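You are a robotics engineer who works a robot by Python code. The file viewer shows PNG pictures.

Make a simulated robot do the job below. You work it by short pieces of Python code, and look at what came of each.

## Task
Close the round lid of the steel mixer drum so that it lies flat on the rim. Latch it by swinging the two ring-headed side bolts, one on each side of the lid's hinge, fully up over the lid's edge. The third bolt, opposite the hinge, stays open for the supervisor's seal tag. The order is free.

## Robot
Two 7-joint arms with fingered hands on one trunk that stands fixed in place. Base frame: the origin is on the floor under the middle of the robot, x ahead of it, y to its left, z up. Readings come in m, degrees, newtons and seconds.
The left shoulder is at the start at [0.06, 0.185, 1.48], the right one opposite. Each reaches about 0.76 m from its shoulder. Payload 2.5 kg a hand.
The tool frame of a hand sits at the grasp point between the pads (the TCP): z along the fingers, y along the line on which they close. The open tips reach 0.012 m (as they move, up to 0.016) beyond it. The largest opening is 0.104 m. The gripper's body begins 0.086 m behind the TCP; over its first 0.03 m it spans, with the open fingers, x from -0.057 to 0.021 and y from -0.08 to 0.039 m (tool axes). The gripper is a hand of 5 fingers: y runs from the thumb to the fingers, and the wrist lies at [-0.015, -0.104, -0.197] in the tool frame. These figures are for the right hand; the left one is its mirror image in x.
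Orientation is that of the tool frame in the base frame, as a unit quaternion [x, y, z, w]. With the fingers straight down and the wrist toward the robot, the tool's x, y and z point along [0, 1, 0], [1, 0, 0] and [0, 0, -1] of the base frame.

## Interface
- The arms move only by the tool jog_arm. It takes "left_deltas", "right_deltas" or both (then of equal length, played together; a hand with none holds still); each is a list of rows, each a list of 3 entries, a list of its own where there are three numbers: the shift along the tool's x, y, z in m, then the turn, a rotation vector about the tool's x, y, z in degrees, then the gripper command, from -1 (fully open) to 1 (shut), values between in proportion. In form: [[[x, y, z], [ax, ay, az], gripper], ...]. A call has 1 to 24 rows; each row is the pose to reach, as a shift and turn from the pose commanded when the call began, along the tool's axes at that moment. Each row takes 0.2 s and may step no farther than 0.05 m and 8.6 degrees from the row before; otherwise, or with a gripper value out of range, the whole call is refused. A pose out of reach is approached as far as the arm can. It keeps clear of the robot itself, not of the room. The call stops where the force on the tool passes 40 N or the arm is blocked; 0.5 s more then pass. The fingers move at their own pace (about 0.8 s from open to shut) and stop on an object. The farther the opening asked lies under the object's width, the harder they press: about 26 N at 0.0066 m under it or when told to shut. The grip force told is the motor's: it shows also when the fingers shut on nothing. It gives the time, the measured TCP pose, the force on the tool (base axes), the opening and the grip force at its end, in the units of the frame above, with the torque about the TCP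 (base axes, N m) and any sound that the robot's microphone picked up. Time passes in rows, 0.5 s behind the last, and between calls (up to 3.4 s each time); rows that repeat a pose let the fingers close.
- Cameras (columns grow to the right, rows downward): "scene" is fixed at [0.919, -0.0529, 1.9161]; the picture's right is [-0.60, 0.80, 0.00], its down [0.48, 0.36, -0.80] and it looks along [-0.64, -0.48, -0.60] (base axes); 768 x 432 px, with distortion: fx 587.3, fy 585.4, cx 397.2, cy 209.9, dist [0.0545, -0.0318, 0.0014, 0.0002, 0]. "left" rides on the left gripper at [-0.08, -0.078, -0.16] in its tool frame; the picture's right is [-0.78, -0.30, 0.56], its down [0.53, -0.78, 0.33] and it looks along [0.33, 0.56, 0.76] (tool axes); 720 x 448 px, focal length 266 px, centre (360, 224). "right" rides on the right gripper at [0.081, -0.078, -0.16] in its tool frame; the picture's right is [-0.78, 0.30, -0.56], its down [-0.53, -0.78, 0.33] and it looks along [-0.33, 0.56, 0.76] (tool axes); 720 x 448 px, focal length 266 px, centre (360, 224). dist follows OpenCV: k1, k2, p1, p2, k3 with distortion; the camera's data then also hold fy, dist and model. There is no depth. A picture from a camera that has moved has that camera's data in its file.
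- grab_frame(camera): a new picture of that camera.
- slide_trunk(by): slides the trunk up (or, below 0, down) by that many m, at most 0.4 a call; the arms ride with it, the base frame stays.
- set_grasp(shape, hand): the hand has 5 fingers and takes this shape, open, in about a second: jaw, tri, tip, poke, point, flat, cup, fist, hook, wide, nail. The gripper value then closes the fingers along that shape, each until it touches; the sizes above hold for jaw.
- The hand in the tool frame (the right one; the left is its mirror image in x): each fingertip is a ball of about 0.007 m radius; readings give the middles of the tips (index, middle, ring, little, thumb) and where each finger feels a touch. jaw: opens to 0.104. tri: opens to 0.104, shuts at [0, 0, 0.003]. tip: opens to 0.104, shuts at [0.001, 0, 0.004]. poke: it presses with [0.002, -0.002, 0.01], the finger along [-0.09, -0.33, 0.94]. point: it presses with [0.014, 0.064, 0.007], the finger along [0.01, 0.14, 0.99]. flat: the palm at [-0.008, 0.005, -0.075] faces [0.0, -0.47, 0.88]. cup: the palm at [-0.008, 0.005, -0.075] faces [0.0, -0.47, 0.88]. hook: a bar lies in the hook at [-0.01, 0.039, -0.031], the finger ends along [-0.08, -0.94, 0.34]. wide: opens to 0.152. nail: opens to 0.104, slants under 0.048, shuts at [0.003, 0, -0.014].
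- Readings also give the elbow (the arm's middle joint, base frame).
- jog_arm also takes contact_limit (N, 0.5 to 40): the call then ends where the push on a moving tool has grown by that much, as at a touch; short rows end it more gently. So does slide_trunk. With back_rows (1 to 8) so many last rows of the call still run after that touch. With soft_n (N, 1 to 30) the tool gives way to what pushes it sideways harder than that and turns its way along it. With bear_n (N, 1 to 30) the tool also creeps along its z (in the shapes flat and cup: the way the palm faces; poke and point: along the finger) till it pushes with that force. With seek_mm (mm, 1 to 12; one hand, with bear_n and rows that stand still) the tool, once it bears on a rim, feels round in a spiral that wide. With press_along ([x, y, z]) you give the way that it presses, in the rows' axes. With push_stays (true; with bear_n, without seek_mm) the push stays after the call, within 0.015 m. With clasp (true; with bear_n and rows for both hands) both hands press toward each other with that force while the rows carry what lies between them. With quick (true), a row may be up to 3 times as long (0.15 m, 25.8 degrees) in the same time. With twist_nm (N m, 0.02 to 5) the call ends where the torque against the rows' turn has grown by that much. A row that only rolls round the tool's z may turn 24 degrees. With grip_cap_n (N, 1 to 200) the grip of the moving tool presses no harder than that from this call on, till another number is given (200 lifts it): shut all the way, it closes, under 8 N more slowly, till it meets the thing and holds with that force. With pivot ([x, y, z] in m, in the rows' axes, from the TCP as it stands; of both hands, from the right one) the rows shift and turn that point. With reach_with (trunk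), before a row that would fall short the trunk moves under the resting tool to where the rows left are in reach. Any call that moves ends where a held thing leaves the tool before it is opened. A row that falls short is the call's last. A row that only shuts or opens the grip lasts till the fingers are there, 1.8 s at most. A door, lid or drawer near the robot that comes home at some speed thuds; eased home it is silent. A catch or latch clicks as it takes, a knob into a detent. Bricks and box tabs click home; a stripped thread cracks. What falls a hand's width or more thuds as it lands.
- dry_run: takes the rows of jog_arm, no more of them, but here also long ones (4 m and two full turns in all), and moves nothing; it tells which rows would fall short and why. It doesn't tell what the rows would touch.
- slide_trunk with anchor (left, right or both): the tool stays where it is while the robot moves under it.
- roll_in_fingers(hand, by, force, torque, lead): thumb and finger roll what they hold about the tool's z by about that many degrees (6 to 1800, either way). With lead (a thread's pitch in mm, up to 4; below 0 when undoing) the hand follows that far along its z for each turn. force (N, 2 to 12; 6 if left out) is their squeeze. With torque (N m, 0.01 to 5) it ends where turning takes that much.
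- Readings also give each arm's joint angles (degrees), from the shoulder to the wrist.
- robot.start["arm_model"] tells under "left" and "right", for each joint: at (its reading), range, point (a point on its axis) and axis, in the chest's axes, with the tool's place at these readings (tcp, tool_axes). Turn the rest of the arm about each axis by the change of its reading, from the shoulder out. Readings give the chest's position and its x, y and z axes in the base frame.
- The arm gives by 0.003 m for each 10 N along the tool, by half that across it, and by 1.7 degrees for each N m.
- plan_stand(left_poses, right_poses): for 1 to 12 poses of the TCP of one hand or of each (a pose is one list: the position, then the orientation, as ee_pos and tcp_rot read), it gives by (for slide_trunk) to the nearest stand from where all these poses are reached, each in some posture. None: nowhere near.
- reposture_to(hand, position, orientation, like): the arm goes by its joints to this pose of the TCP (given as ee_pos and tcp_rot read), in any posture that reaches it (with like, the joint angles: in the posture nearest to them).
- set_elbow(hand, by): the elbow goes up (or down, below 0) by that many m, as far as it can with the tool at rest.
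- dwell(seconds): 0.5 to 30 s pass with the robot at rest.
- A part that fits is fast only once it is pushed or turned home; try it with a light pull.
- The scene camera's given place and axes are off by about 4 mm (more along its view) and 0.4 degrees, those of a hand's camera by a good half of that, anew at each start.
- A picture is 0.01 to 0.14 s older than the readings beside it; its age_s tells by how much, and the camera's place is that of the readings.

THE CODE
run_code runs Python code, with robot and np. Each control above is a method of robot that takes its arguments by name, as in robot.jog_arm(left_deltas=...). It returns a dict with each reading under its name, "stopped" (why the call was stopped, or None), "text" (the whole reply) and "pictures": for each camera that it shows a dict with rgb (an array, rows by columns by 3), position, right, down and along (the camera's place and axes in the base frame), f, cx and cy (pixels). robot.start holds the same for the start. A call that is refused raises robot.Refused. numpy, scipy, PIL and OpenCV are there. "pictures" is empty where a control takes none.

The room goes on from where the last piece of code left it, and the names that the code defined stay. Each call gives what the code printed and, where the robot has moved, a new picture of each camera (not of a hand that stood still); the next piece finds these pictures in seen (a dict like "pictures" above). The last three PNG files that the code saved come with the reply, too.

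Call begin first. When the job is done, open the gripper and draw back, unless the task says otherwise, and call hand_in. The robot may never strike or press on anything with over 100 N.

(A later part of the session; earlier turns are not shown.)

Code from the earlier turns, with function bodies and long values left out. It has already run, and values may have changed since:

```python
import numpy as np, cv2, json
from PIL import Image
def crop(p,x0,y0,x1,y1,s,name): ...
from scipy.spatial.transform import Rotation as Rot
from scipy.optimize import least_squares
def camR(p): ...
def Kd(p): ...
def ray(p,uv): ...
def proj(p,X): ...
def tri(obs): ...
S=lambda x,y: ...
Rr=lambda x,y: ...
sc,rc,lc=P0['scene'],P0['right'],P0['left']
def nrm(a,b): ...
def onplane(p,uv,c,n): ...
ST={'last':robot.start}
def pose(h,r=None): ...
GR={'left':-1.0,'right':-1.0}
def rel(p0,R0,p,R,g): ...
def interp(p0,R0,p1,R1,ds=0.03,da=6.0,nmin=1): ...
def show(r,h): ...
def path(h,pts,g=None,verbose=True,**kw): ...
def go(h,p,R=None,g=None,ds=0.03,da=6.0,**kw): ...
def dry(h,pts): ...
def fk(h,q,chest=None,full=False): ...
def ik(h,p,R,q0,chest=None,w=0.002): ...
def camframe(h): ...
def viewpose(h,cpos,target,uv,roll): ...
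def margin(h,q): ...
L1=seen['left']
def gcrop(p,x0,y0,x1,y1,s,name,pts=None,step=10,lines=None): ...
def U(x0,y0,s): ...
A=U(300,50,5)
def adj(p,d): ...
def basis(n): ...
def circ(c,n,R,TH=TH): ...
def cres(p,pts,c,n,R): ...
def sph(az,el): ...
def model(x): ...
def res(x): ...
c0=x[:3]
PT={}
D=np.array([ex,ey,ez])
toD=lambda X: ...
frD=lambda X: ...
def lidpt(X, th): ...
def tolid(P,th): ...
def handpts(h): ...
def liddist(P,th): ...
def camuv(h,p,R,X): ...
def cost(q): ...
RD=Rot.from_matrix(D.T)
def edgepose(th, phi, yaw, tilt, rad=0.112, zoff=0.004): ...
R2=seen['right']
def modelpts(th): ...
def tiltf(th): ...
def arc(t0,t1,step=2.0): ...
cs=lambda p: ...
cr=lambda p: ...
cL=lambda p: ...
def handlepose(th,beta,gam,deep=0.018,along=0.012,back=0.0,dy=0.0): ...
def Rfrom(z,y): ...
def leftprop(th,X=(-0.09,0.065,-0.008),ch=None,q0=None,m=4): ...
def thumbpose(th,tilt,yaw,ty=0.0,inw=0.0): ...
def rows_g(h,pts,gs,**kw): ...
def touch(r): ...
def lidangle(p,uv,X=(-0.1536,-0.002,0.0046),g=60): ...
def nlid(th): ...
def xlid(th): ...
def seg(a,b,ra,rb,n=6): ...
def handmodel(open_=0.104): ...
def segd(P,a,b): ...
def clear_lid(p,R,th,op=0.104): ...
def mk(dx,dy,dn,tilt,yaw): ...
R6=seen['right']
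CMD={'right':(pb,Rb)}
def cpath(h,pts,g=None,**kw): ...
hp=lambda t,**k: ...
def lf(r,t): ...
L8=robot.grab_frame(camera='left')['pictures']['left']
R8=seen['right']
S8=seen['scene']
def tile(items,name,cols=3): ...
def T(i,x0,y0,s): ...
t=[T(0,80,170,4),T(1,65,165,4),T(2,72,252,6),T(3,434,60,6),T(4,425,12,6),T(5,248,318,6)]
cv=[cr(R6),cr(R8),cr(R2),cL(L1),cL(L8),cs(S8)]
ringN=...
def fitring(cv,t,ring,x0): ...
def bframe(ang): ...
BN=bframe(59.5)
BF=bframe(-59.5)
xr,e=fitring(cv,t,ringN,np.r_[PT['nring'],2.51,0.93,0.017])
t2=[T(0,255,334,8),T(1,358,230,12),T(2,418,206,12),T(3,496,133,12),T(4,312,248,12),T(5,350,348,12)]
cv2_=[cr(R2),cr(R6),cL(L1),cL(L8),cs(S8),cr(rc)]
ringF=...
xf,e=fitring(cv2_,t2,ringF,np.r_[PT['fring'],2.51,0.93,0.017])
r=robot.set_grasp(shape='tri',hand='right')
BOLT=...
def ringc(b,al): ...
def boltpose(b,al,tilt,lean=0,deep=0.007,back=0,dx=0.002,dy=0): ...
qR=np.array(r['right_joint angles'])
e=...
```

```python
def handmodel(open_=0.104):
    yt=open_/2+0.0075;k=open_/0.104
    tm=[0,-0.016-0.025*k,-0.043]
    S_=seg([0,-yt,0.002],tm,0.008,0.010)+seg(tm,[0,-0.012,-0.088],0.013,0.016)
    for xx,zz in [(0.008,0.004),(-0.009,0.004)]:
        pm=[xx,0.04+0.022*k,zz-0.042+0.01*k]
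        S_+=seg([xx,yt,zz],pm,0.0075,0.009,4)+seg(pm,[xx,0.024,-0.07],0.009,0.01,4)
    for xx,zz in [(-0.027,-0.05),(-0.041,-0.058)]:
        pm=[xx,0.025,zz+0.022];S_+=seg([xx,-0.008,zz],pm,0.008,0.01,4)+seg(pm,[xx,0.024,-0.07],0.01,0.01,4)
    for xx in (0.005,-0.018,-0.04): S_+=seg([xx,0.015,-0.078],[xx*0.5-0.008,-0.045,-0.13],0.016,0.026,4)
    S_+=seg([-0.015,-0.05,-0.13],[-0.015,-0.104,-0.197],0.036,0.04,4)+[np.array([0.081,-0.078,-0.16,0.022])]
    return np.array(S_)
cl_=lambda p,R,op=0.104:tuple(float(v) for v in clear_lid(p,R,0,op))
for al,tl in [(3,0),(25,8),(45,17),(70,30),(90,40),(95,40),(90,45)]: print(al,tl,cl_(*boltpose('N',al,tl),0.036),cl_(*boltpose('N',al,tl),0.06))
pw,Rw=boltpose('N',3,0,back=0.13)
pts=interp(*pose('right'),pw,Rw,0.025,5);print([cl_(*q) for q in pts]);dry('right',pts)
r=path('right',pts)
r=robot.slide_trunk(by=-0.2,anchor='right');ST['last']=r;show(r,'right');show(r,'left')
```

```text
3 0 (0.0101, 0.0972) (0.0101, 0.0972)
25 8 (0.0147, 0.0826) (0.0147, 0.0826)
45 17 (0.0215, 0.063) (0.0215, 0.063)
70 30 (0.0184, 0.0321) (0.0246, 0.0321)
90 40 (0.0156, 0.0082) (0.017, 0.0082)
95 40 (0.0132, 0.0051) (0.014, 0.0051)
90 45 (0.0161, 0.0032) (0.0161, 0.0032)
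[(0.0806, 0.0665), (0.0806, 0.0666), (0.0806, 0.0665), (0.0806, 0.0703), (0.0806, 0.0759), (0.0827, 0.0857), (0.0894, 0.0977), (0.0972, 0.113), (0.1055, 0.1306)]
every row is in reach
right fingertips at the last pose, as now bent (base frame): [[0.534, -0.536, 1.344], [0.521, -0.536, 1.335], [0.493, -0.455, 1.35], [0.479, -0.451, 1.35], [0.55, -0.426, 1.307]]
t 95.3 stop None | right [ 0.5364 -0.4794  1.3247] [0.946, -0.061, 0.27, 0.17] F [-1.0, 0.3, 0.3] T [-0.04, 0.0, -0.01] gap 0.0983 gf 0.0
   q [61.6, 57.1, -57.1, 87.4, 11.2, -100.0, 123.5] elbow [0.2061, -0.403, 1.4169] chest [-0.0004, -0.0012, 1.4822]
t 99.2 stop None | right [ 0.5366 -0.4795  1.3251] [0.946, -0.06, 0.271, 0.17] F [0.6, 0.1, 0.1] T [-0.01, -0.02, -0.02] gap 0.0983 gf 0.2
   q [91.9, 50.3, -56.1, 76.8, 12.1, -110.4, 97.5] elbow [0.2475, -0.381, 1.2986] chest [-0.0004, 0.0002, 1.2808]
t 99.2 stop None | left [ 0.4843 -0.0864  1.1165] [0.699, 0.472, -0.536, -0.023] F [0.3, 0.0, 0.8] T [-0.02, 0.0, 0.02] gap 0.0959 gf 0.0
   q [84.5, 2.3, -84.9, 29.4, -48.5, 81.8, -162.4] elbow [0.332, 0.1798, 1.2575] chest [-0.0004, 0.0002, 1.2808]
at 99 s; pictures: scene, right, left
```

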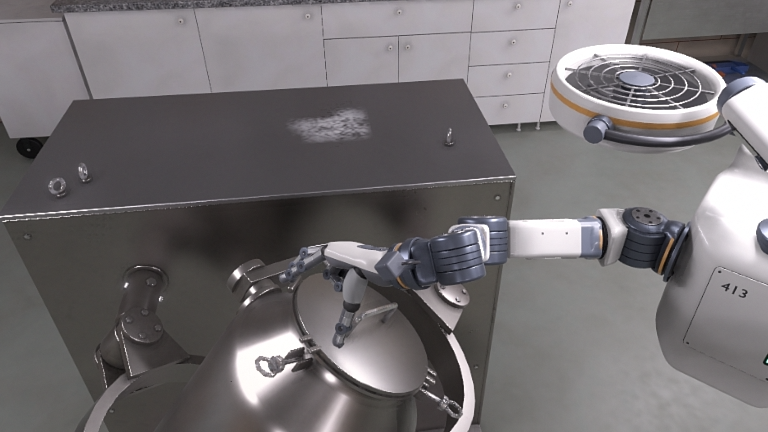

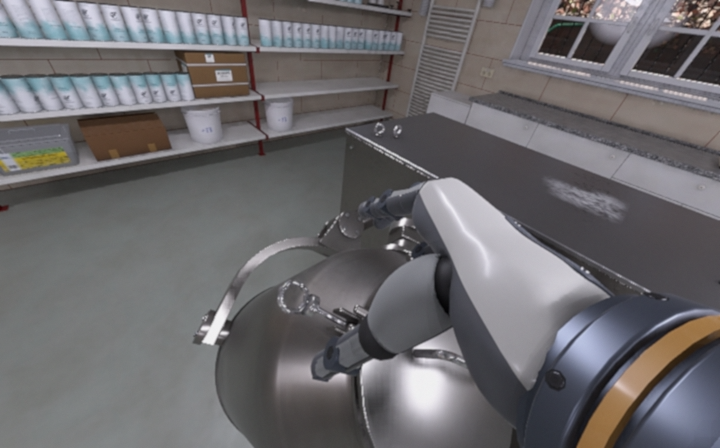

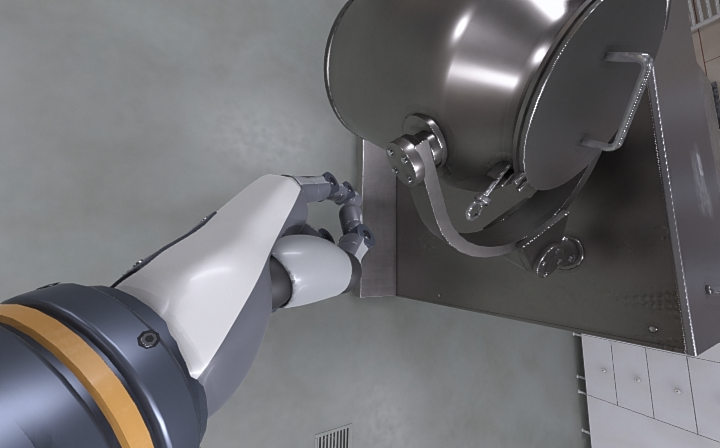

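```python
qL=np.array(ST['last']['left_joint angles']);best=[]
for roll in range(0,360,15):
    p,R=viewpose('left',np.array([0.56,-0.07,1.14]),ringc('N',60),(430,130),roll)
    q,e,a=ik('left',p,R,qL);rot=np.degrees((R*pose('left')[1].inv()).magnitude())
    if e<0.002 and margin('left',q)>8: best.append((rot,roll,p,R,q));print(roll,p,round(rot),q.round())
best.sort(key=lambda v:v[0]);_,_,pv,Rv,_=best[0]
pts=interp(*pose('left'),pv,Rv);dry('left',pts)
r=path('left',pts)
r=go('right',*boltpose('N',3,0,back=0.045),g=-0.25,ds=0.015)
```

```text
90 [ 0.5903 -0.2072  1.2755] 166 [ 78.  -5. -75.  34.   5.  52. -26.]
105 [ 0.564  -0.2044  1.2814] 152 [ 76.   2. -79.  49.  12.  46. -46.]
120 [ 0.5368 -0.2033  1.2806] 139 [ 72.   5. -78.  57.  12.  44. -64.]
135 [ 0.5107 -0.2041  1.273 ] 126 [ 68.   5. -76.  61.   8.  44. -81.]
150 [ 0.4874 -0.2066  1.259 ] 113 [ 64.   4. -73.  62.   3.  45. -95.]
165 [ 0.4686 -0.2106  1.2398] 101 [  60.    2.  -71.   58.   -4.   49. -109.]
180 [ 0.4555 -0.216   1.2166] 89 [  57.   -2.  -68.   52.  -11.   54. -123.]
195 [ 0.449  -0.2223  1.1909] 78 [  56.   -7.  -64.   39.  -17.   62. -139.]
left hand would fall short: row 4, 5, 6, 10, 11, 12, 13, 14 (row 4: the arm is stretched; short by 0.005 m and 3.0 degrees; another posture of the arm reaches the last pose; with reach_with the robot looks for a place from which the rows are in reach)
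left fingertips at the last pose, as now bent (base frame): [[0.476, -0.272, 1.166], [0.459, -0.184, 1.145], [0.447, -0.178, 1.136], [0.437, -0.176, 1.127], [0.482, -0.231, 1.163]]
t 100.4 stop None | left [ 0.4725 -0.1206  1.1338] [-0.598, -0.439, 0.67, -0.001] F [0.2, -0.3, 0.8] T [0.01, -0.01, -0.01] gap 0.0959 gf 0.1
   q [80.3, -8.2, -76.6, 9.4, -42.2, 90.1, -160.9] elbow [0.3256, 0.1275, 1.2384] chest [-0.0004, 0.0001, 1.2803]
t 102.0 stop None | right [ 0.5794 -0.5111  1.2552] [0.947, -0.06, 0.267, 0.167] F [0.4, 0.3, -0.1] T [-0.01, 0.03, 0.0] gap 0.0678 gf 0.0
   q [84.4, 47.5, -56.1, 63.8, 10.1, -96.2, 102.1] elbow [0.2546, -0.3719, 1.2725] chest [-0.0003, 0.0002, 1.2803]
at 102 s; pictures: scene, right, left
```

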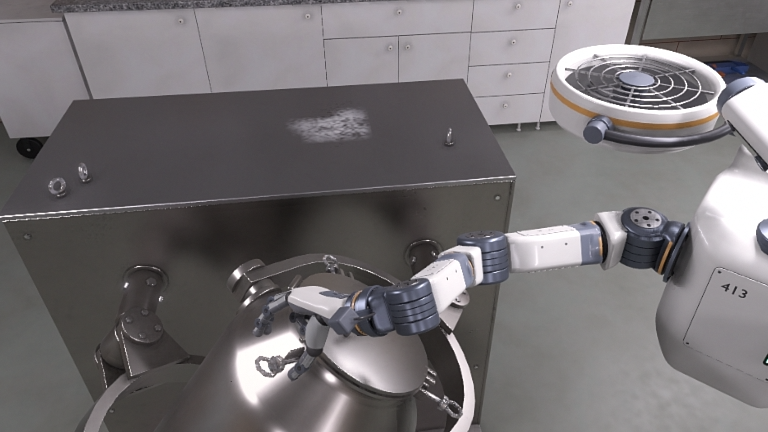

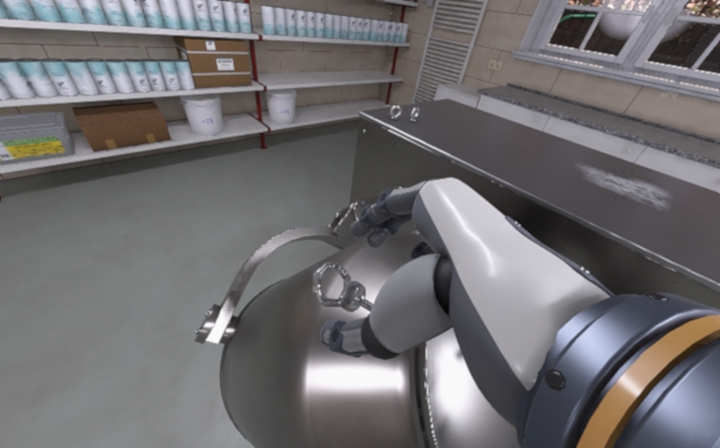

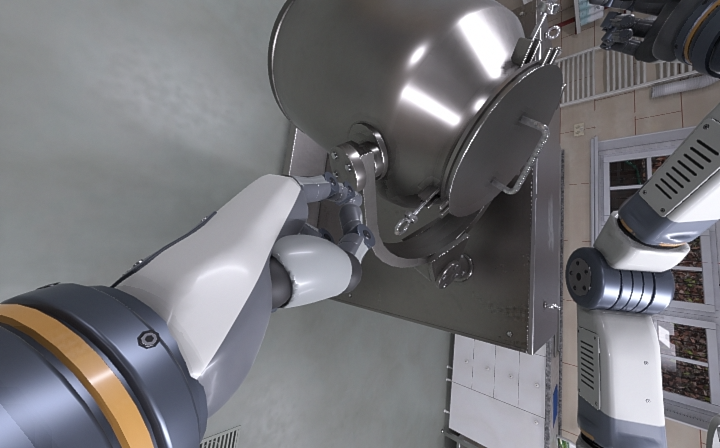

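```python
R9=seen['right']
def ringpts(b,al):
    o=BOLT[b];a=np.radians(al);d=np.array([np.cos(a),0,np.sin(a)])@o['B'];tt=o['B'][1]
    T_=np.linspace(0,2*np.pi,12,endpoint=False);c_=ringc(b,al)
    return np.vstack([c_+0.016*(np.outer(np.cos(T_),d)+np.outer(np.sin(T_),tt)),[c_-d*s for s in (0.022,0.04,0.055,o['L'])]])
pv,Rv=viewpose('left',np.array([0.52,-0.04,1.15]),ringc('N',60),(430,130),180)
pm_=pose('left')[0]+[-0.04,0.03,0.03];Rm=interp(*pose('left'),pv,Rv,1,1000,4)[0][1]
pts=interp(*pose('left'),pm_,Rm)+interp(pm_,Rm,pv,Rv);d=dry('left',pts)
if 'every row' in d['text']: r=path('left',pts)
L9=robot.grab_frame(camera='left')['pictures']['left']
tile([(cr(R9),345,290,50,ringpts('N',2.7)),(cL(L9),440,115,60,ringpts('N',2.7)),(cs(seen['scene']),285,350,40,ringpts('N',2.7))],'a.png')
```

```text
every row is in reach
left fingertips at the last pose, as now bent (base frame): [[0.452, -0.242, 1.202], [0.429, -0.153, 1.193], [0.414, -0.147, 1.19], [0.402, -0.145, 1.186], [0.457, -0.201, 1.198]]
t 106.0 stop None | left [ 0.4371 -0.1919  1.2366] [-0.016, -0.295, 0.955, -0.001] F [0.2, 0.6, -0.7] T [0.01, -0.02, 0.01] gap 0.0959 gf 0.1
   q [53.3, 11.6, -68.1, 79.2, -10.3, 34.4, -112.8] elbow [0.2804, 0.2225, 1.1251] chest [0.0001, -0.0015, 1.2795]
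295 240 4.8
380 55 4.0
245 310 6.0
at 106 s; pictures: scene, right, left, a.png
```

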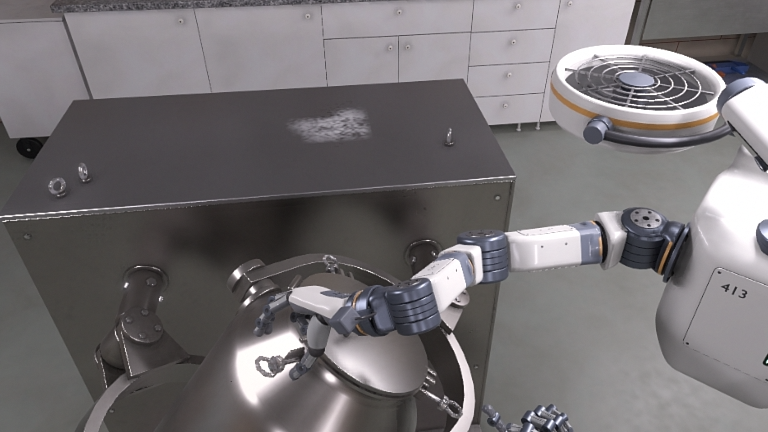

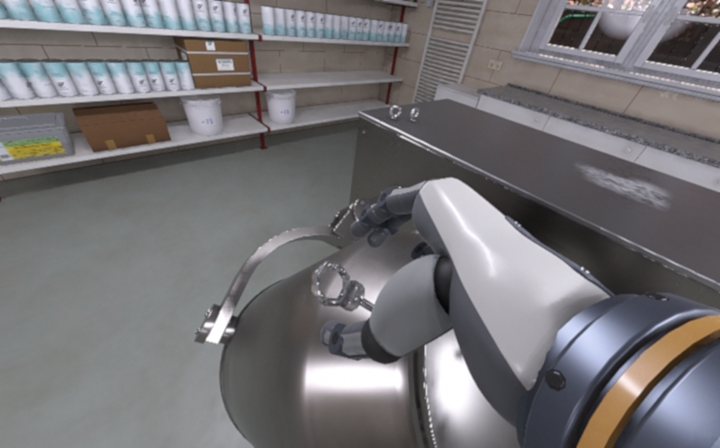

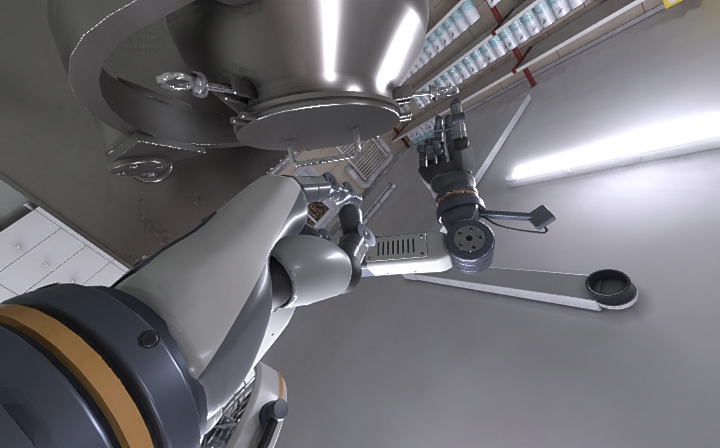

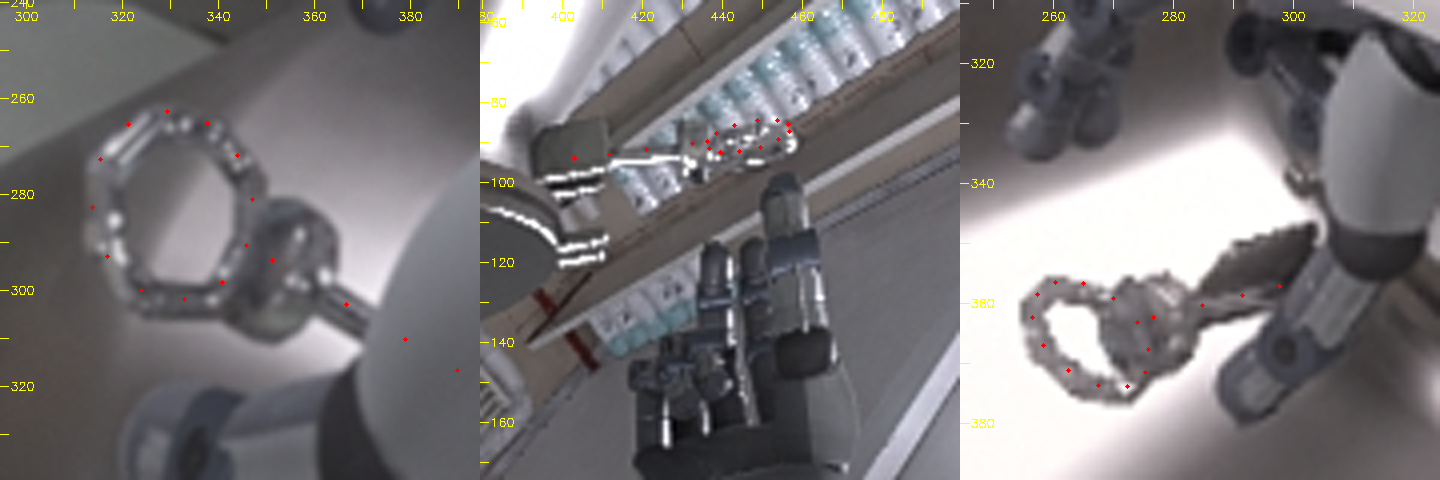

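```python
pg,Rg=boltpose('N',3,0,deep=0.006,dx=0.0)
r=go('right',pg,Rg,ds=0.008,contact_limit=4)
CMD['right']=(pg,Rg)
if not r['stopped']:
    r=cpath('right',[(pg,Rg)]*8,g=0.6,grip_cap_n=8);print(r['right_fingertips'])
L9=robot.grab_frame(camera='left')['pictures']['left'];R9=robot.grab_frame(camera='right')['pictures']['right'];S9=robot.grab_frame(camera='scene')['pictures']['scene']
tile([(cr(R9),355,270,70),(cL(L9),440,115,60),(cs(S9),285,360,40)],'a.png')
```

```text
t 108.2 stop None | right [ 0.5986 -0.5281  1.2189] [0.947, -0.058, 0.266, 0.168] F [0.5, -1.0, -0.5] T [-0.01, 0.0, -0.02] gap 0.0644 gf 0.0
   q [82.1, 45.3, -57.5, 55.5, 9.6, -88.1, 104.3] elbow [0.2629, -0.3663, 1.2633] chest [0.0002, -0.0016, 1.2795]
t 111.8 stop None | right [ 0.5989 -0.5282  1.2192] [0.948, -0.057, 0.266, 0.168] F [-0.1, 1.7, 0.5] T [0.04, 0.0, 0.01] gap 0.0203 gf 3.3
   q [82.2, 45.3, -57.5, 55.4, 9.6, -88.1, 104.1] elbow [0.2614, -0.3641, 1.2659] chest [0.0004, -0.0017, 1.2795]
   left_mean force [0.05, -0.11, 0.04]
   right_mean force [0.51, 0.45, 0.02]
   right_touch [[0.0083, 0.0157, -0.0066], None, None, None, [0.0012, -0.0205, -0.0063]]
   cmd-meas [0.0004 0.001  0.0007]
[[0.0087, 0.0143, 0.0035], [-0.0085, 0.015, 0.0037], [-0.0255, -0.0056, -0.0611], [-0.0344, -0.0068, -0.0667], [0.0002, -0.0222, 0.0034]]
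285 200 3.4285714285714284
380 55 4.0
245 320 6.0
at 112 s; pictures: scene, right, a.png
```

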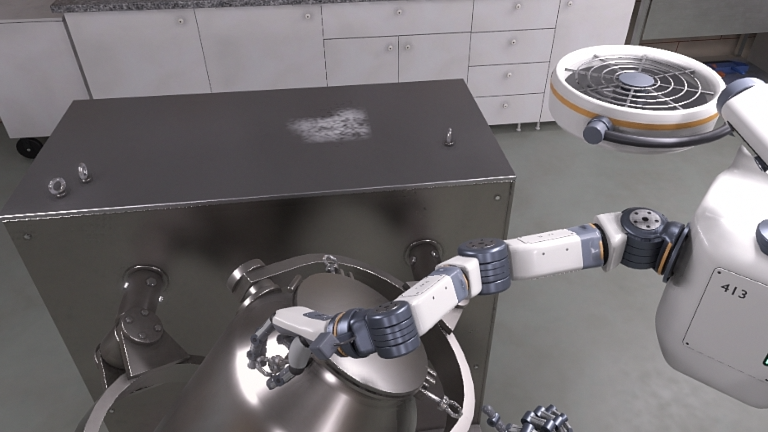

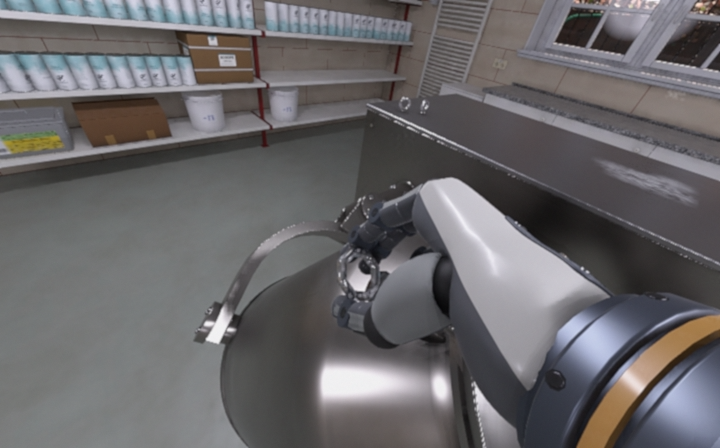

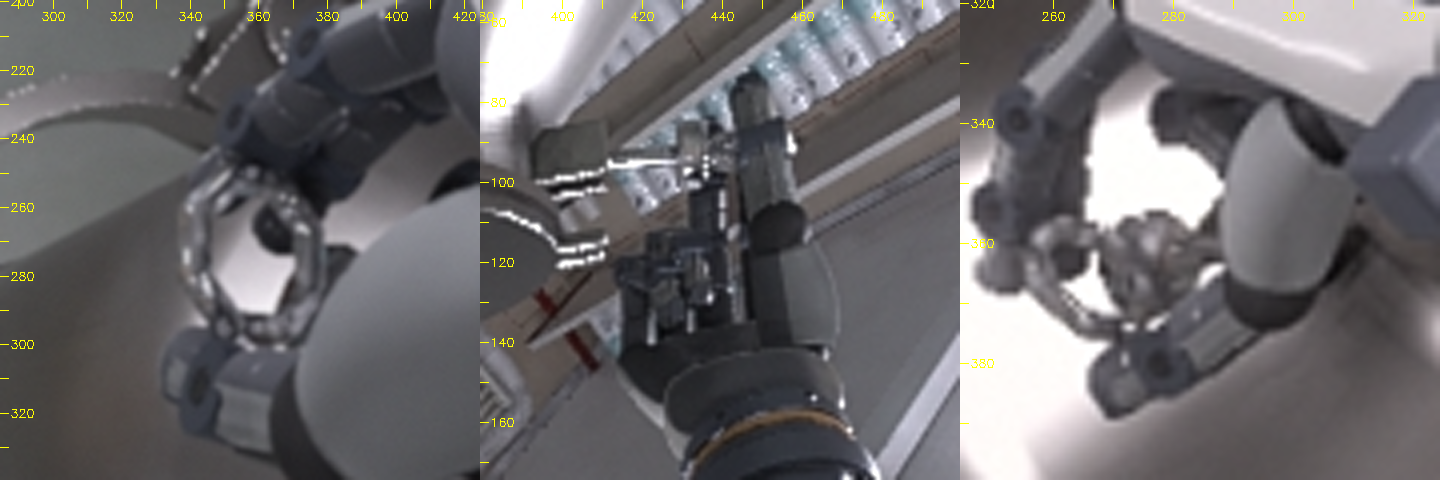

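```python
tN=lambda al:np.interp(al,[3,25,45,70,90,100],[0,8,17,29,36,36])
bp=lambda al:boltpose('N',al,tN(al),deep=0.006,dx=0.0,dy=-0.002)
r=cpath('right',[bp(3)]*3,g=0.75)
pts=[bp(a) for a in np.linspace(3,48,13)[1:]]
r=cpath('right',pts,contact_limit=10)
def snap(items=None):
    global L9,R9,S9
    L9=robot.grab_frame(camera='left')['pictures']['left'];R9=robot.grab_frame(camera='right')['pictures']['right'];S9=robot.grab_frame(camera='scene')['pictures']['scene']
snap();print(r['right_fingertips'])
tile([(cr(R9),355,270,70,ringpts('N',48)),(cL(L9),425,120,50,ringpts('N',48)),(cs(S9),295,345,40,ringpts('N',48))],'a.png')
```

```text
t 113.0 stop None | right [ 0.5994 -0.5271  1.2176] [0.948, -0.057, 0.266, 0.168] F [0.3, -0.8, -0.2] T [0.01, 0.03, 0.06] gap 0.0174 gf 7.9
   q [82.0, 45.2, -57.5, 55.8, 9.5, -88.4, 104.4] elbow [0.2607, -0.3647, 1.2614] chest [0.0005, -0.0019, 1.2795]
   left_mean force [-0.06, -0.16, -0.35]
   right_mean force [1.07, -0.84, 0.26]
   right_touch [[0.0086, 0.0179, -0.0078], [-0.0093, 0.0135, -0.0035], None, None, [0.0008, -0.0178, -0.008]]
   cmd-meas [0.0003 0.0018 0.0018]
t 116.0 stop None | right [ 0.5565 -0.5069  1.2461] [0.893, -0.028, 0.412, 0.178] F [2.2, -0.2, 1.3] T [0.0, -0.01, 0.04] gap 0.0095 gf 1.1
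   q [70.1, 64.6, -54.3, 91.1, 10.2, -89.2, 122.9] elbow [0.1851, -0.4202, 1.2469] chest [0.0004, -0.0016, 1.2798]
   right_touch [None, [-0.013, 0.0095, 0.0044], None, None, [-0.0042, -0.0164, -0.0132]]
   cmd-meas [ 0.002  -0.001   0.0007]
[[0.0093, 0.0087, 0.0029], [-0.0087, 0.0113, 0.0042], [-0.0245, -0.0066, -0.0585], [-0.0371, -0.0083, -0.0649], [-0.0003, -0.0145, 0.0026]]
285 200 3.4285714285714284
375 70 4.8
255 305 6.0
at 116 s; pictures: scene, right, a.png
```

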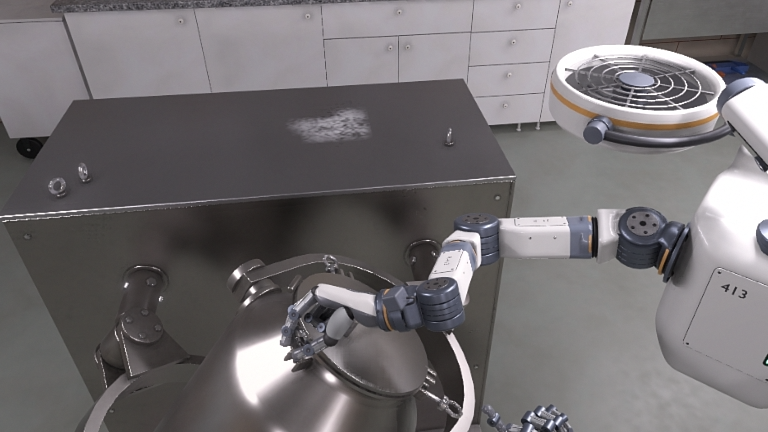

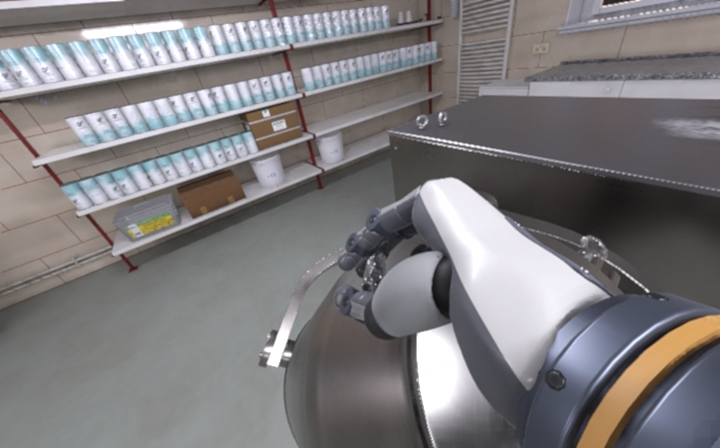

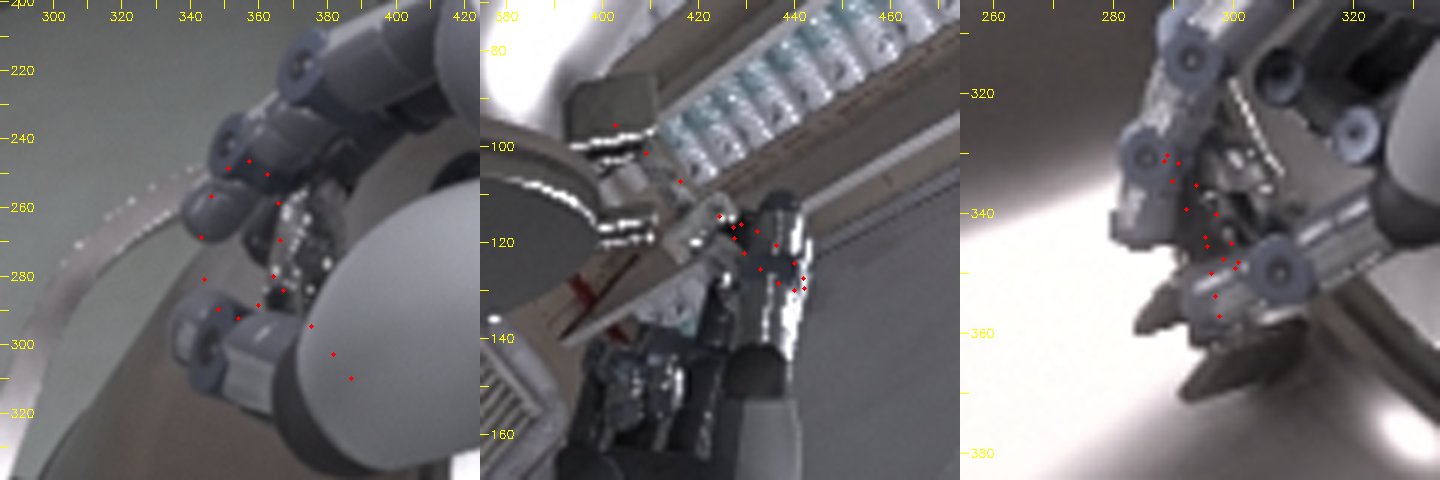

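```python
pts=[bp(a) for a in np.linspace(48,92,19)[1:]]
print([cl_(*q,0.02) for q in pts[-6:]])
r=cpath('right',pts,contact_limit=7)
p,R=pose('right');print('tcp in bolt frame',BN@(p-c0),'F',BN@np.array(r['right_wrist_force']))
print([l for l in r['text'].split('\n') if not l.startswith(('left_','right_'))])
snap();print(r['right_fingertips'])
tile([(cr(R9),355,270,70,ringpts('N',90)),(cL(L9),415,120,50,ringpts('N',90)),(cs(S9),315,335,40,ringpts('N',90))],'a.png')
```

```text
[(0.0124, 0.0205), (0.0128, 0.018), (0.013, 0.0156), (0.0132, 0.0132), (0.0133, 0.0111), (0.0127, 0.0092)]
t 118.2 stop stopped in row 9 (right hand): the held thing left the tool; the commanded pose is now the measured one | right [ 0.5377 -0.5039  1.2474] [0.86, -0.014, 0.478, 0.179] F [0.4, 0.0, -0.2] T [0.05, -0.01, 0.01] gap 0.0125 gf 0.1
   q [63.0, 72.5, -53.5, 101.5, 7.5, -85.6, 134.4] elbow [0.1522, -0.4376, 1.2478] chest [0.0002, -0.0016, 1.2798]
   heard click
   cmd-meas [0. 0. 0.]
tcp in bolt frame [0.1737 0.0001 0.0317] F [ 0.2344  0.1392 -0.3545]
['time: 118.2', "right joints allow a turn about the tool's z of: [100.0, -90.0]", 'trunk travel left (down, up): [-0.676, 0.264]', 'chest position: [0.0002, -0.0016, 1.2798]', 'chest axes: [[1.0, 0.0, 0.0], [0.0, 1.0, 0.0], [0.0, 0.0, 1.0]]', 'heard: click', 'stopped in row 9 (right hand): the held thing left the tool; the commanded pose is now the measured one']
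[[0.0087, 0.0124, 0.0046], [-0.008, 0.0146, 0.0043], [-0.0249, -0.0071, -0.0545], [-0.0357, -0.0075, -0.0622], [-0.0003, -0.0145, 0.0026]]
285 200 3.4285714285714284
365 70 4.8
275 295 6.0
at 118 s; pictures: scene, right, a.png
```

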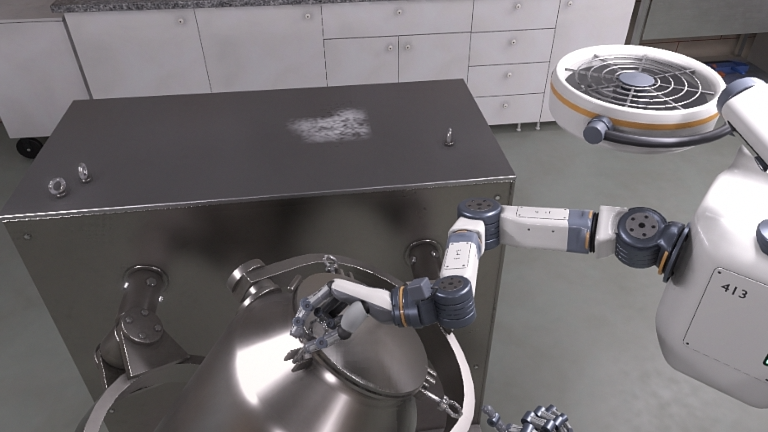

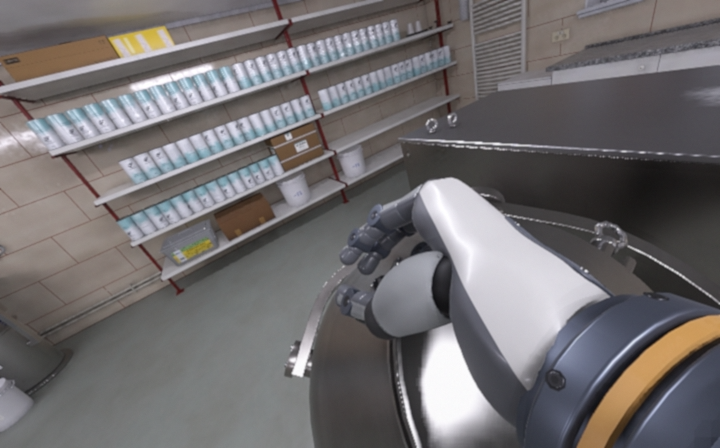

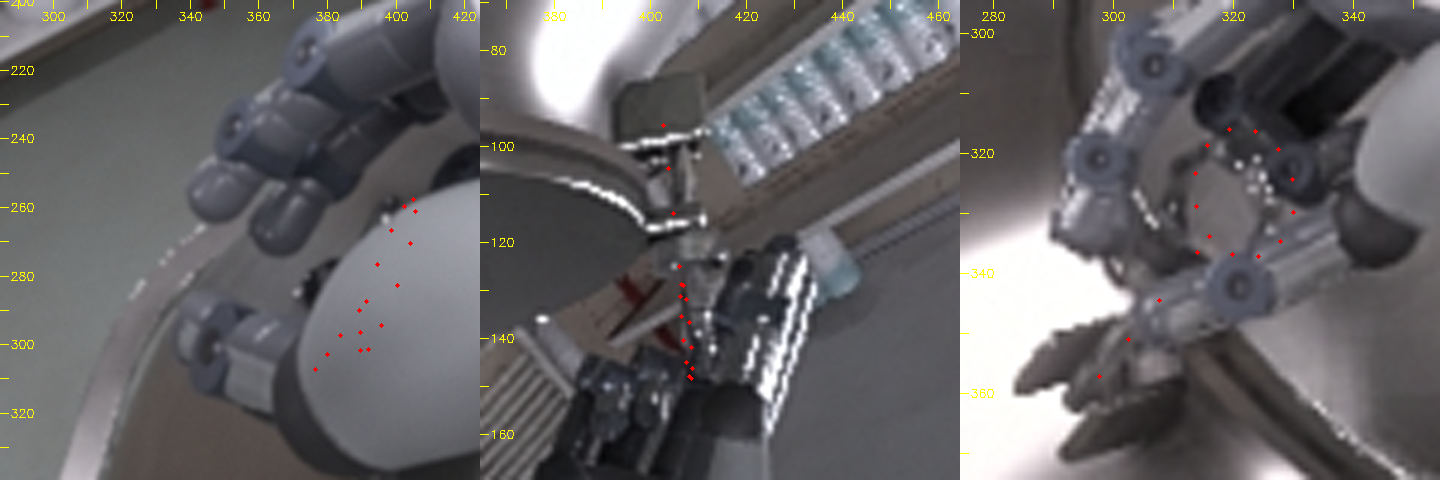

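```python
def boltangle(b,obs):
    s=least_squares(lambda a:np.concatenate([proj(p,ringc(b,a[0]))[0]-uv for p,uv in obs]),[80]);return s.x[0],s.fun.round(1)
print('before',boltangle('N',[(cs(S9),(318.5,329))]))
p,R=pose('right');CMD['right']=(p,R)
r=cpath('right',[(p,R)]*4,g=1.0)
pts=[(p-BN[0]*d+BN[2]*d*0.15,R) for d in np.arange(0.002,0.0261,0.002)]
print(cl_(*pts[-1],0.0))
r=cpath('right',pts,contact_limit=6)
p,R=pose('right');print('tcp in bolt frame',BN@(p-c0),'F',BN@np.array(r['right_wrist_force']))
snap();print(r['right_fingertips'])
tile([(cr(R9),355,270,70,ringpts('N',90)),(cL(L9),415,120,50,ringpts('N',90)),(cs(S9),315,335,40,ringpts('N',90))],'a.png')
```

```text
before (np.float64(83.13887689177213), array([-0.4, -1.3]))
t 120.6 stop None | right [ 0.5392 -0.5042  1.2468] [0.86, -0.014, 0.478, 0.179] F [-0.2, 0.2, 1.1] T [0.01, -0.01, -0.01] gap 0.0001 gf 7.9
   q [62.9, 72.4, -53.5, 101.2, 7.4, -85.3, 134.5] elbow [0.1538, -0.4368, 1.2487] chest [0.0002, -0.0016, 1.2798]
   left_mean force [0.21, -0.02, 0.12]
   right_mean force [-0.12, 0.04, 0.2]
   cmd-meas [-0.0015  0.0003  0.0006]
(0.0106, 0.0193)
t 122.3 stop stopped in row 6 (right hand): the force on the tool changed by as much as was asked; the commanded pose now lies on the row's line, as far along as the tool got | right [ 0.5323 -0.5023  1.2458] [0.858, -0.012, 0.481, 0.18] F [1.8, 0.4, 2.8] T [-0.01, 0.03, 0.01] gap 0.0001 gf 7.8
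   q [61.9, 73.9, -53.3, 103.2, 7.4, -85.4, 135.7] elbow [0.1433, -0.4385, 1.2514] chest [0.0002, -0.0013, 1.2798]
   right_touch [None, [-0.0135, 0.0195, -0.0133], None, None, None]
   cmd-meas [0. 0. 0.]
tcp in bolt frame [0.1683 0.0009 0.0336] F [ 2.9959 -0.0672  1.5034]
[[0.0091, 0.0019, 0.0044], [-0.0081, 0.0034, 0.0033], [-0.0249, -0.0039, -0.0656], [-0.0362, -0.006, -0.0703], [0.0003, -0.0042, 0.0018]]
285 200 3.4285714285714284
365 70 4.8
275 295 6.0
at 122 s; pictures: scene, right, a.png
```

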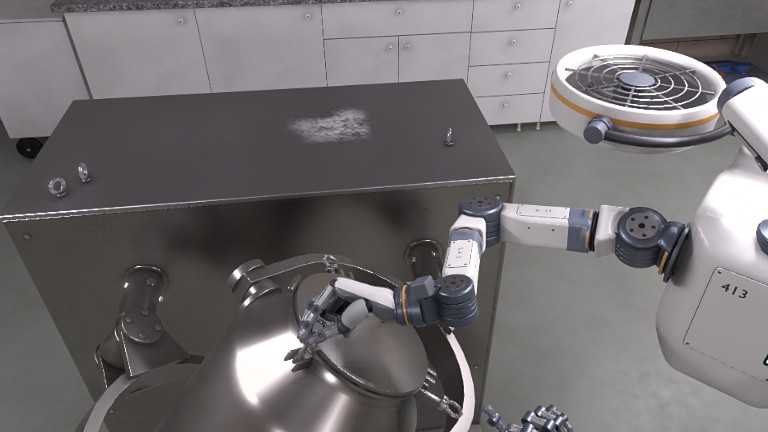

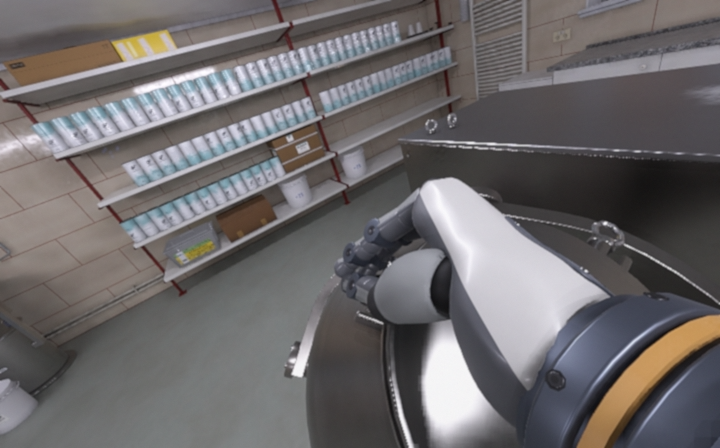

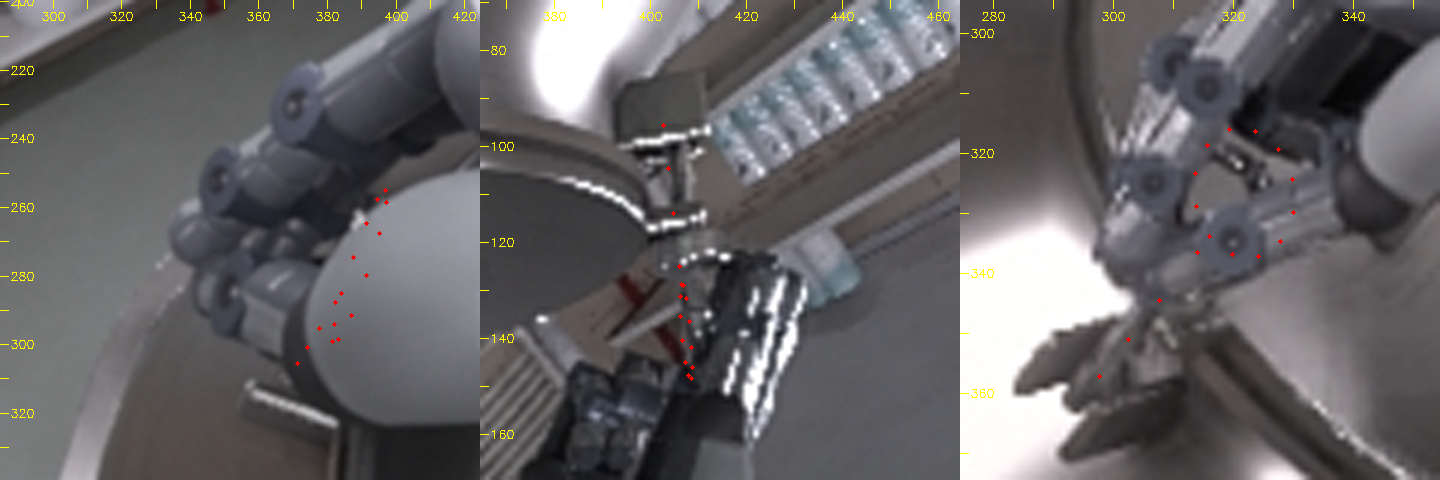

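```python
p,R=pose('right');CMD['right']=(p,R)
p1=p+BN[0]*0.006
r=cpath('right',[(p+BN[0]*0.003,R),(p1,R)])
r=cpath('right',[(p1,R)]*5,g=-0.4)
pts=interp(p1,R,p1+BN[2]*0.075+BN[0]*0.005,R,0.01);dry('right',pts)
r=cpath('right',pts)
snap()
tile([(cr(R9),340,380,65,ringpts('N',90)),(cL(L9),410,120,40,ringpts('N',90)),(cs(S9),310,340,35,ringpts('N',90)),(cr(R9),340,380,65),(cL(L9),410,120,40),(cs(S9),310,340,35)],'a.png')
```

```text
t 123.1 stop None | right [ 0.538  -0.503   1.2464] [0.86, -0.014, 0.478, 0.177] F [-0.9, 0.7, -0.1] T [-0.03, -0.04, 0.02] gap 0.0001 gf 8.0
   q [62.6, 72.6, -53.1, 101.5, 7.6, -85.2, 134.5] elbow [0.1494, -0.436, 1.2484] chest [0.0, -0.0015, 1.2798]
   cmd-meas [-0.0006  0.0006  0.0026]
t 125.0 stop None | right [ 0.5383 -0.5029  1.2464] [0.86, -0.013, 0.478, 0.177] F [0.6, -0.7, -1.3] T [0.02, -0.02, -0.01] gap 0.0722 gf 0.1
   q [62.6, 72.6, -53.1, 101.6, 7.6, -85.2, 134.6] elbow [0.1494, -0.436, 1.2484] chest [0.0002, -0.0016, 1.2798]
   left_mean force [-0.04, 0.05, 0.02]
   right_mean force [0.15, 0.0, 0.1]
   cmd-meas [-0.0009  0.0005  0.0026]
every row is in reach
right fingertips at the last pose, as now bent (base frame): [[0.505, -0.517, 1.331], [0.495, -0.52, 1.316], [0.448, -0.456, 1.316], [0.437, -0.455, 1.31], [0.517, -0.437, 1.298]]
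t 127.0 stop None | right [ 0.5055 -0.4775  1.3101] [0.86, -0.014, 0.479, 0.177] F [-0.3, 1.0, -0.7] T [0.0, 0.0, 0.03] gap 0.0722 gf 0.0
   q [68.9, 73.7, -47.7, 110.3, 12.6, -96.0, 125.9] elbow [0.1494, -0.4412, 1.2629] chest [0.0001, -0.0015, 1.2798]
   cmd-meas [-0.0003  0.0014  0.0014]
275 315 3.6923076923076925
370 80 6.0
275 305 6.857142857142857
275 315 3.6923076923076925
370 80 6.0
275 305 6.857142857142857
at 127 s; pictures: scene, right, a.png
```

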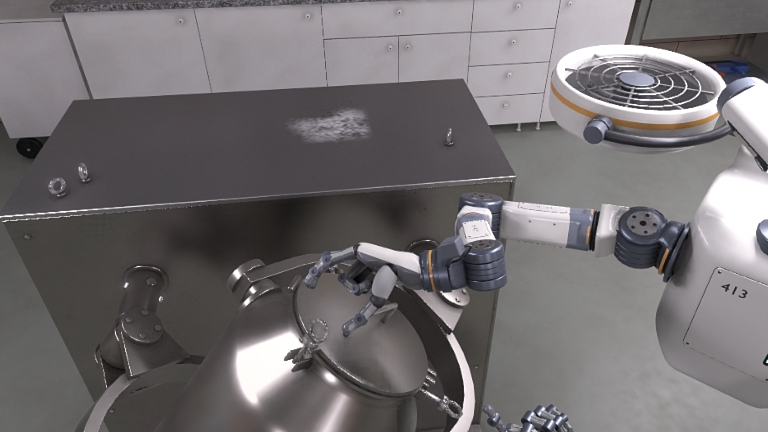

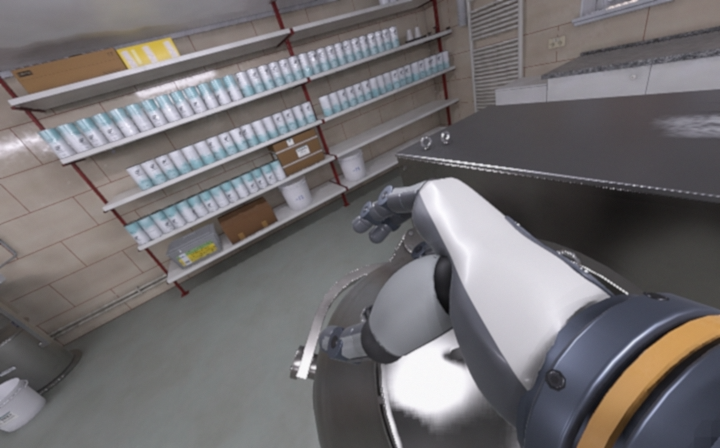

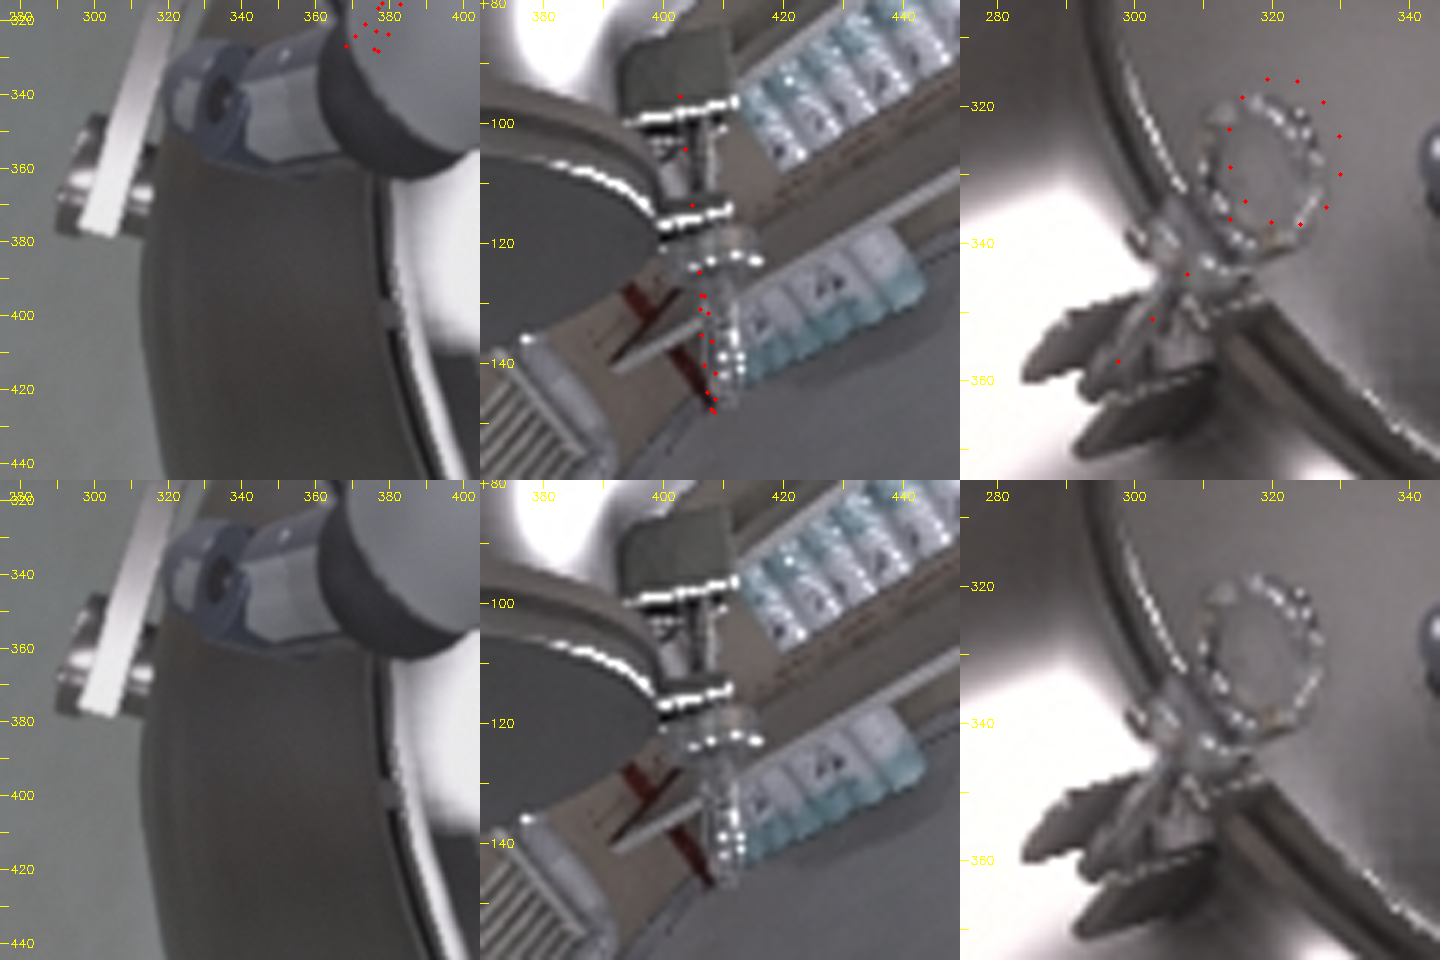

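```python
ys=[S(*q) for q in [(365,576),(420,565),(500,572),(570,590),(650,625),(715,660),(860,830),(895,900),(918,980),(922,1050)]]
yl1=[A(*q) for q in [(915,630),(855,710),(790,790),(740,840),(640,920),(560,965),(460,993),(350,1005),(190,978)]]
yr=[Rr(*q) for q in [(150,520),(143,600),(155,690),(185,770),(390,925),(470,937),(560,928),(650,895),(720,850),(790,760)]]
def ry(x): return np.r_[cres(cs(sc),ys,x[:3],sph(x[3],x[4]),x[5]),cres(cL(L1),yl1,x[:3],sph(x[3],x[4]),x[5]),cres(cr(rc),yr,x[:3],sph(x[3],x[4]),x[5])]
bs=None
for az,el in [(0,1.2),(1.5,1.2),(3,1.2),(-1.5,1.2)]:
    s=least_squares(ry,[0.38,-0.56,0.95,az,el,0.24],x_scale=0.01)
    if bs is None or s.cost<bs.cost: bs=s
print(bs.x,sph(*bs.x[3:5]),np.std(bs.fun))
YK=circ(bs.x[:3],sph(*bs.x[3:5]),bs.x[5]+0.01)
BOLT['F'].update(piv=np.array([0.147,-0.0015,-0.025]),L=0.0685)
def yoked(p,R,op=0.07):
    M=handmodel(op);P=p+R.apply(M[:,:3]);return round(float((np.linalg.norm(P[:,None]-YK[None],axis=2).min(1)-M[:,3]).min()),3)
print('ring to yoke',np.linalg.norm(YK-ringc('F',3),axis=1).min())
qR=np.array(ST['last']['right_joint angles']);q=qR.copy()
for al,tl,bk in [(3,0,0.13),(3,0,0.05),(3,0,0),(25,10,0),(45,20,0),(70,32,0),(90,38,0)]:
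    p,R=boltpose('F',al,tl,back=bk);q,e,a=ik('right',p,R,q);print(al,tl,p,q.round(),round(e,4),cl_(p,R,0.04),yoked(p,R))
pw,Rw=boltpose('F',3,0,back=0.14)
pm_=frD([0.07,0,0.16]);Rm=interp(*pose('right'),pw,Rw,10,1000,2)[0][1]
pts=interp(*pose('right'),pm_,Rm,0.025,5)+interp(pm_,Rm,pw,Rw,0.025,5);print(len(pts),np.min([cl_(*v) for v in pts],0));dry('right',pts+[boltpose('F',3,0),boltpose('F',45,20),boltpose('F',90,38)])
```

```text
[ 0.3828 -0.5439  1.0311  2.2281  1.1074  0.23  ] [-0.2731  0.3539  0.8945] 1.4441389904905662
ring to yoke 0.06914652203842181
3 0 [ 0.2292 -0.647   1.2101] [115. 140. -85. 105.  80. -41.  -4.] 0.0 (0.0961, 0.1732) 0.154
3 0 [ 0.2681 -0.6753  1.1462] [ 121.  135. -101.   96.   76.  -30.   -6.] 0.0 (0.0456, 0.1368) 0.087
3 0 [ 0.2924 -0.6929  1.1062] [ 126.  130. -111.   87.   77.  -23.  -10.] 0.0 (0.0469, 0.1014) 0.045
25 10 [ 0.2832 -0.6799  1.1263] [ 137.  136. -109.  100.   45.  -36.    6.] 0.0 (0.0402, 0.0858) 0.069
45 20 [ 0.2811 -0.6631  1.1419] [ 143.  139. -112.  111.   25.  -47.   14.] 0.0 (0.0298, 0.0681) 0.094
70 32 [ 0.287  -0.6384  1.1549] [ 149.  139. -122.  120.    3.  -61.   21.] 0.0 (0.0181, 0.0517) 0.122
90 38 [ 0.2983 -0.6185  1.1585] [ 153.  136. -131.  123.   -8.  -69.   25.] 0.0 (0.0148, 0.054) 0.14
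15 [0.0964 0.072 ]
every row is in reach
right fingertips at the last pose, as now bent (base frame): [[0.333, -0.638, 1.179], [0.32, -0.646, 1.188], [0.274, -0.582, 1.203], [0.265, -0.581, 1.212], [0.27, -0.6, 1.132]]
at 127 s; pictures: scene
```

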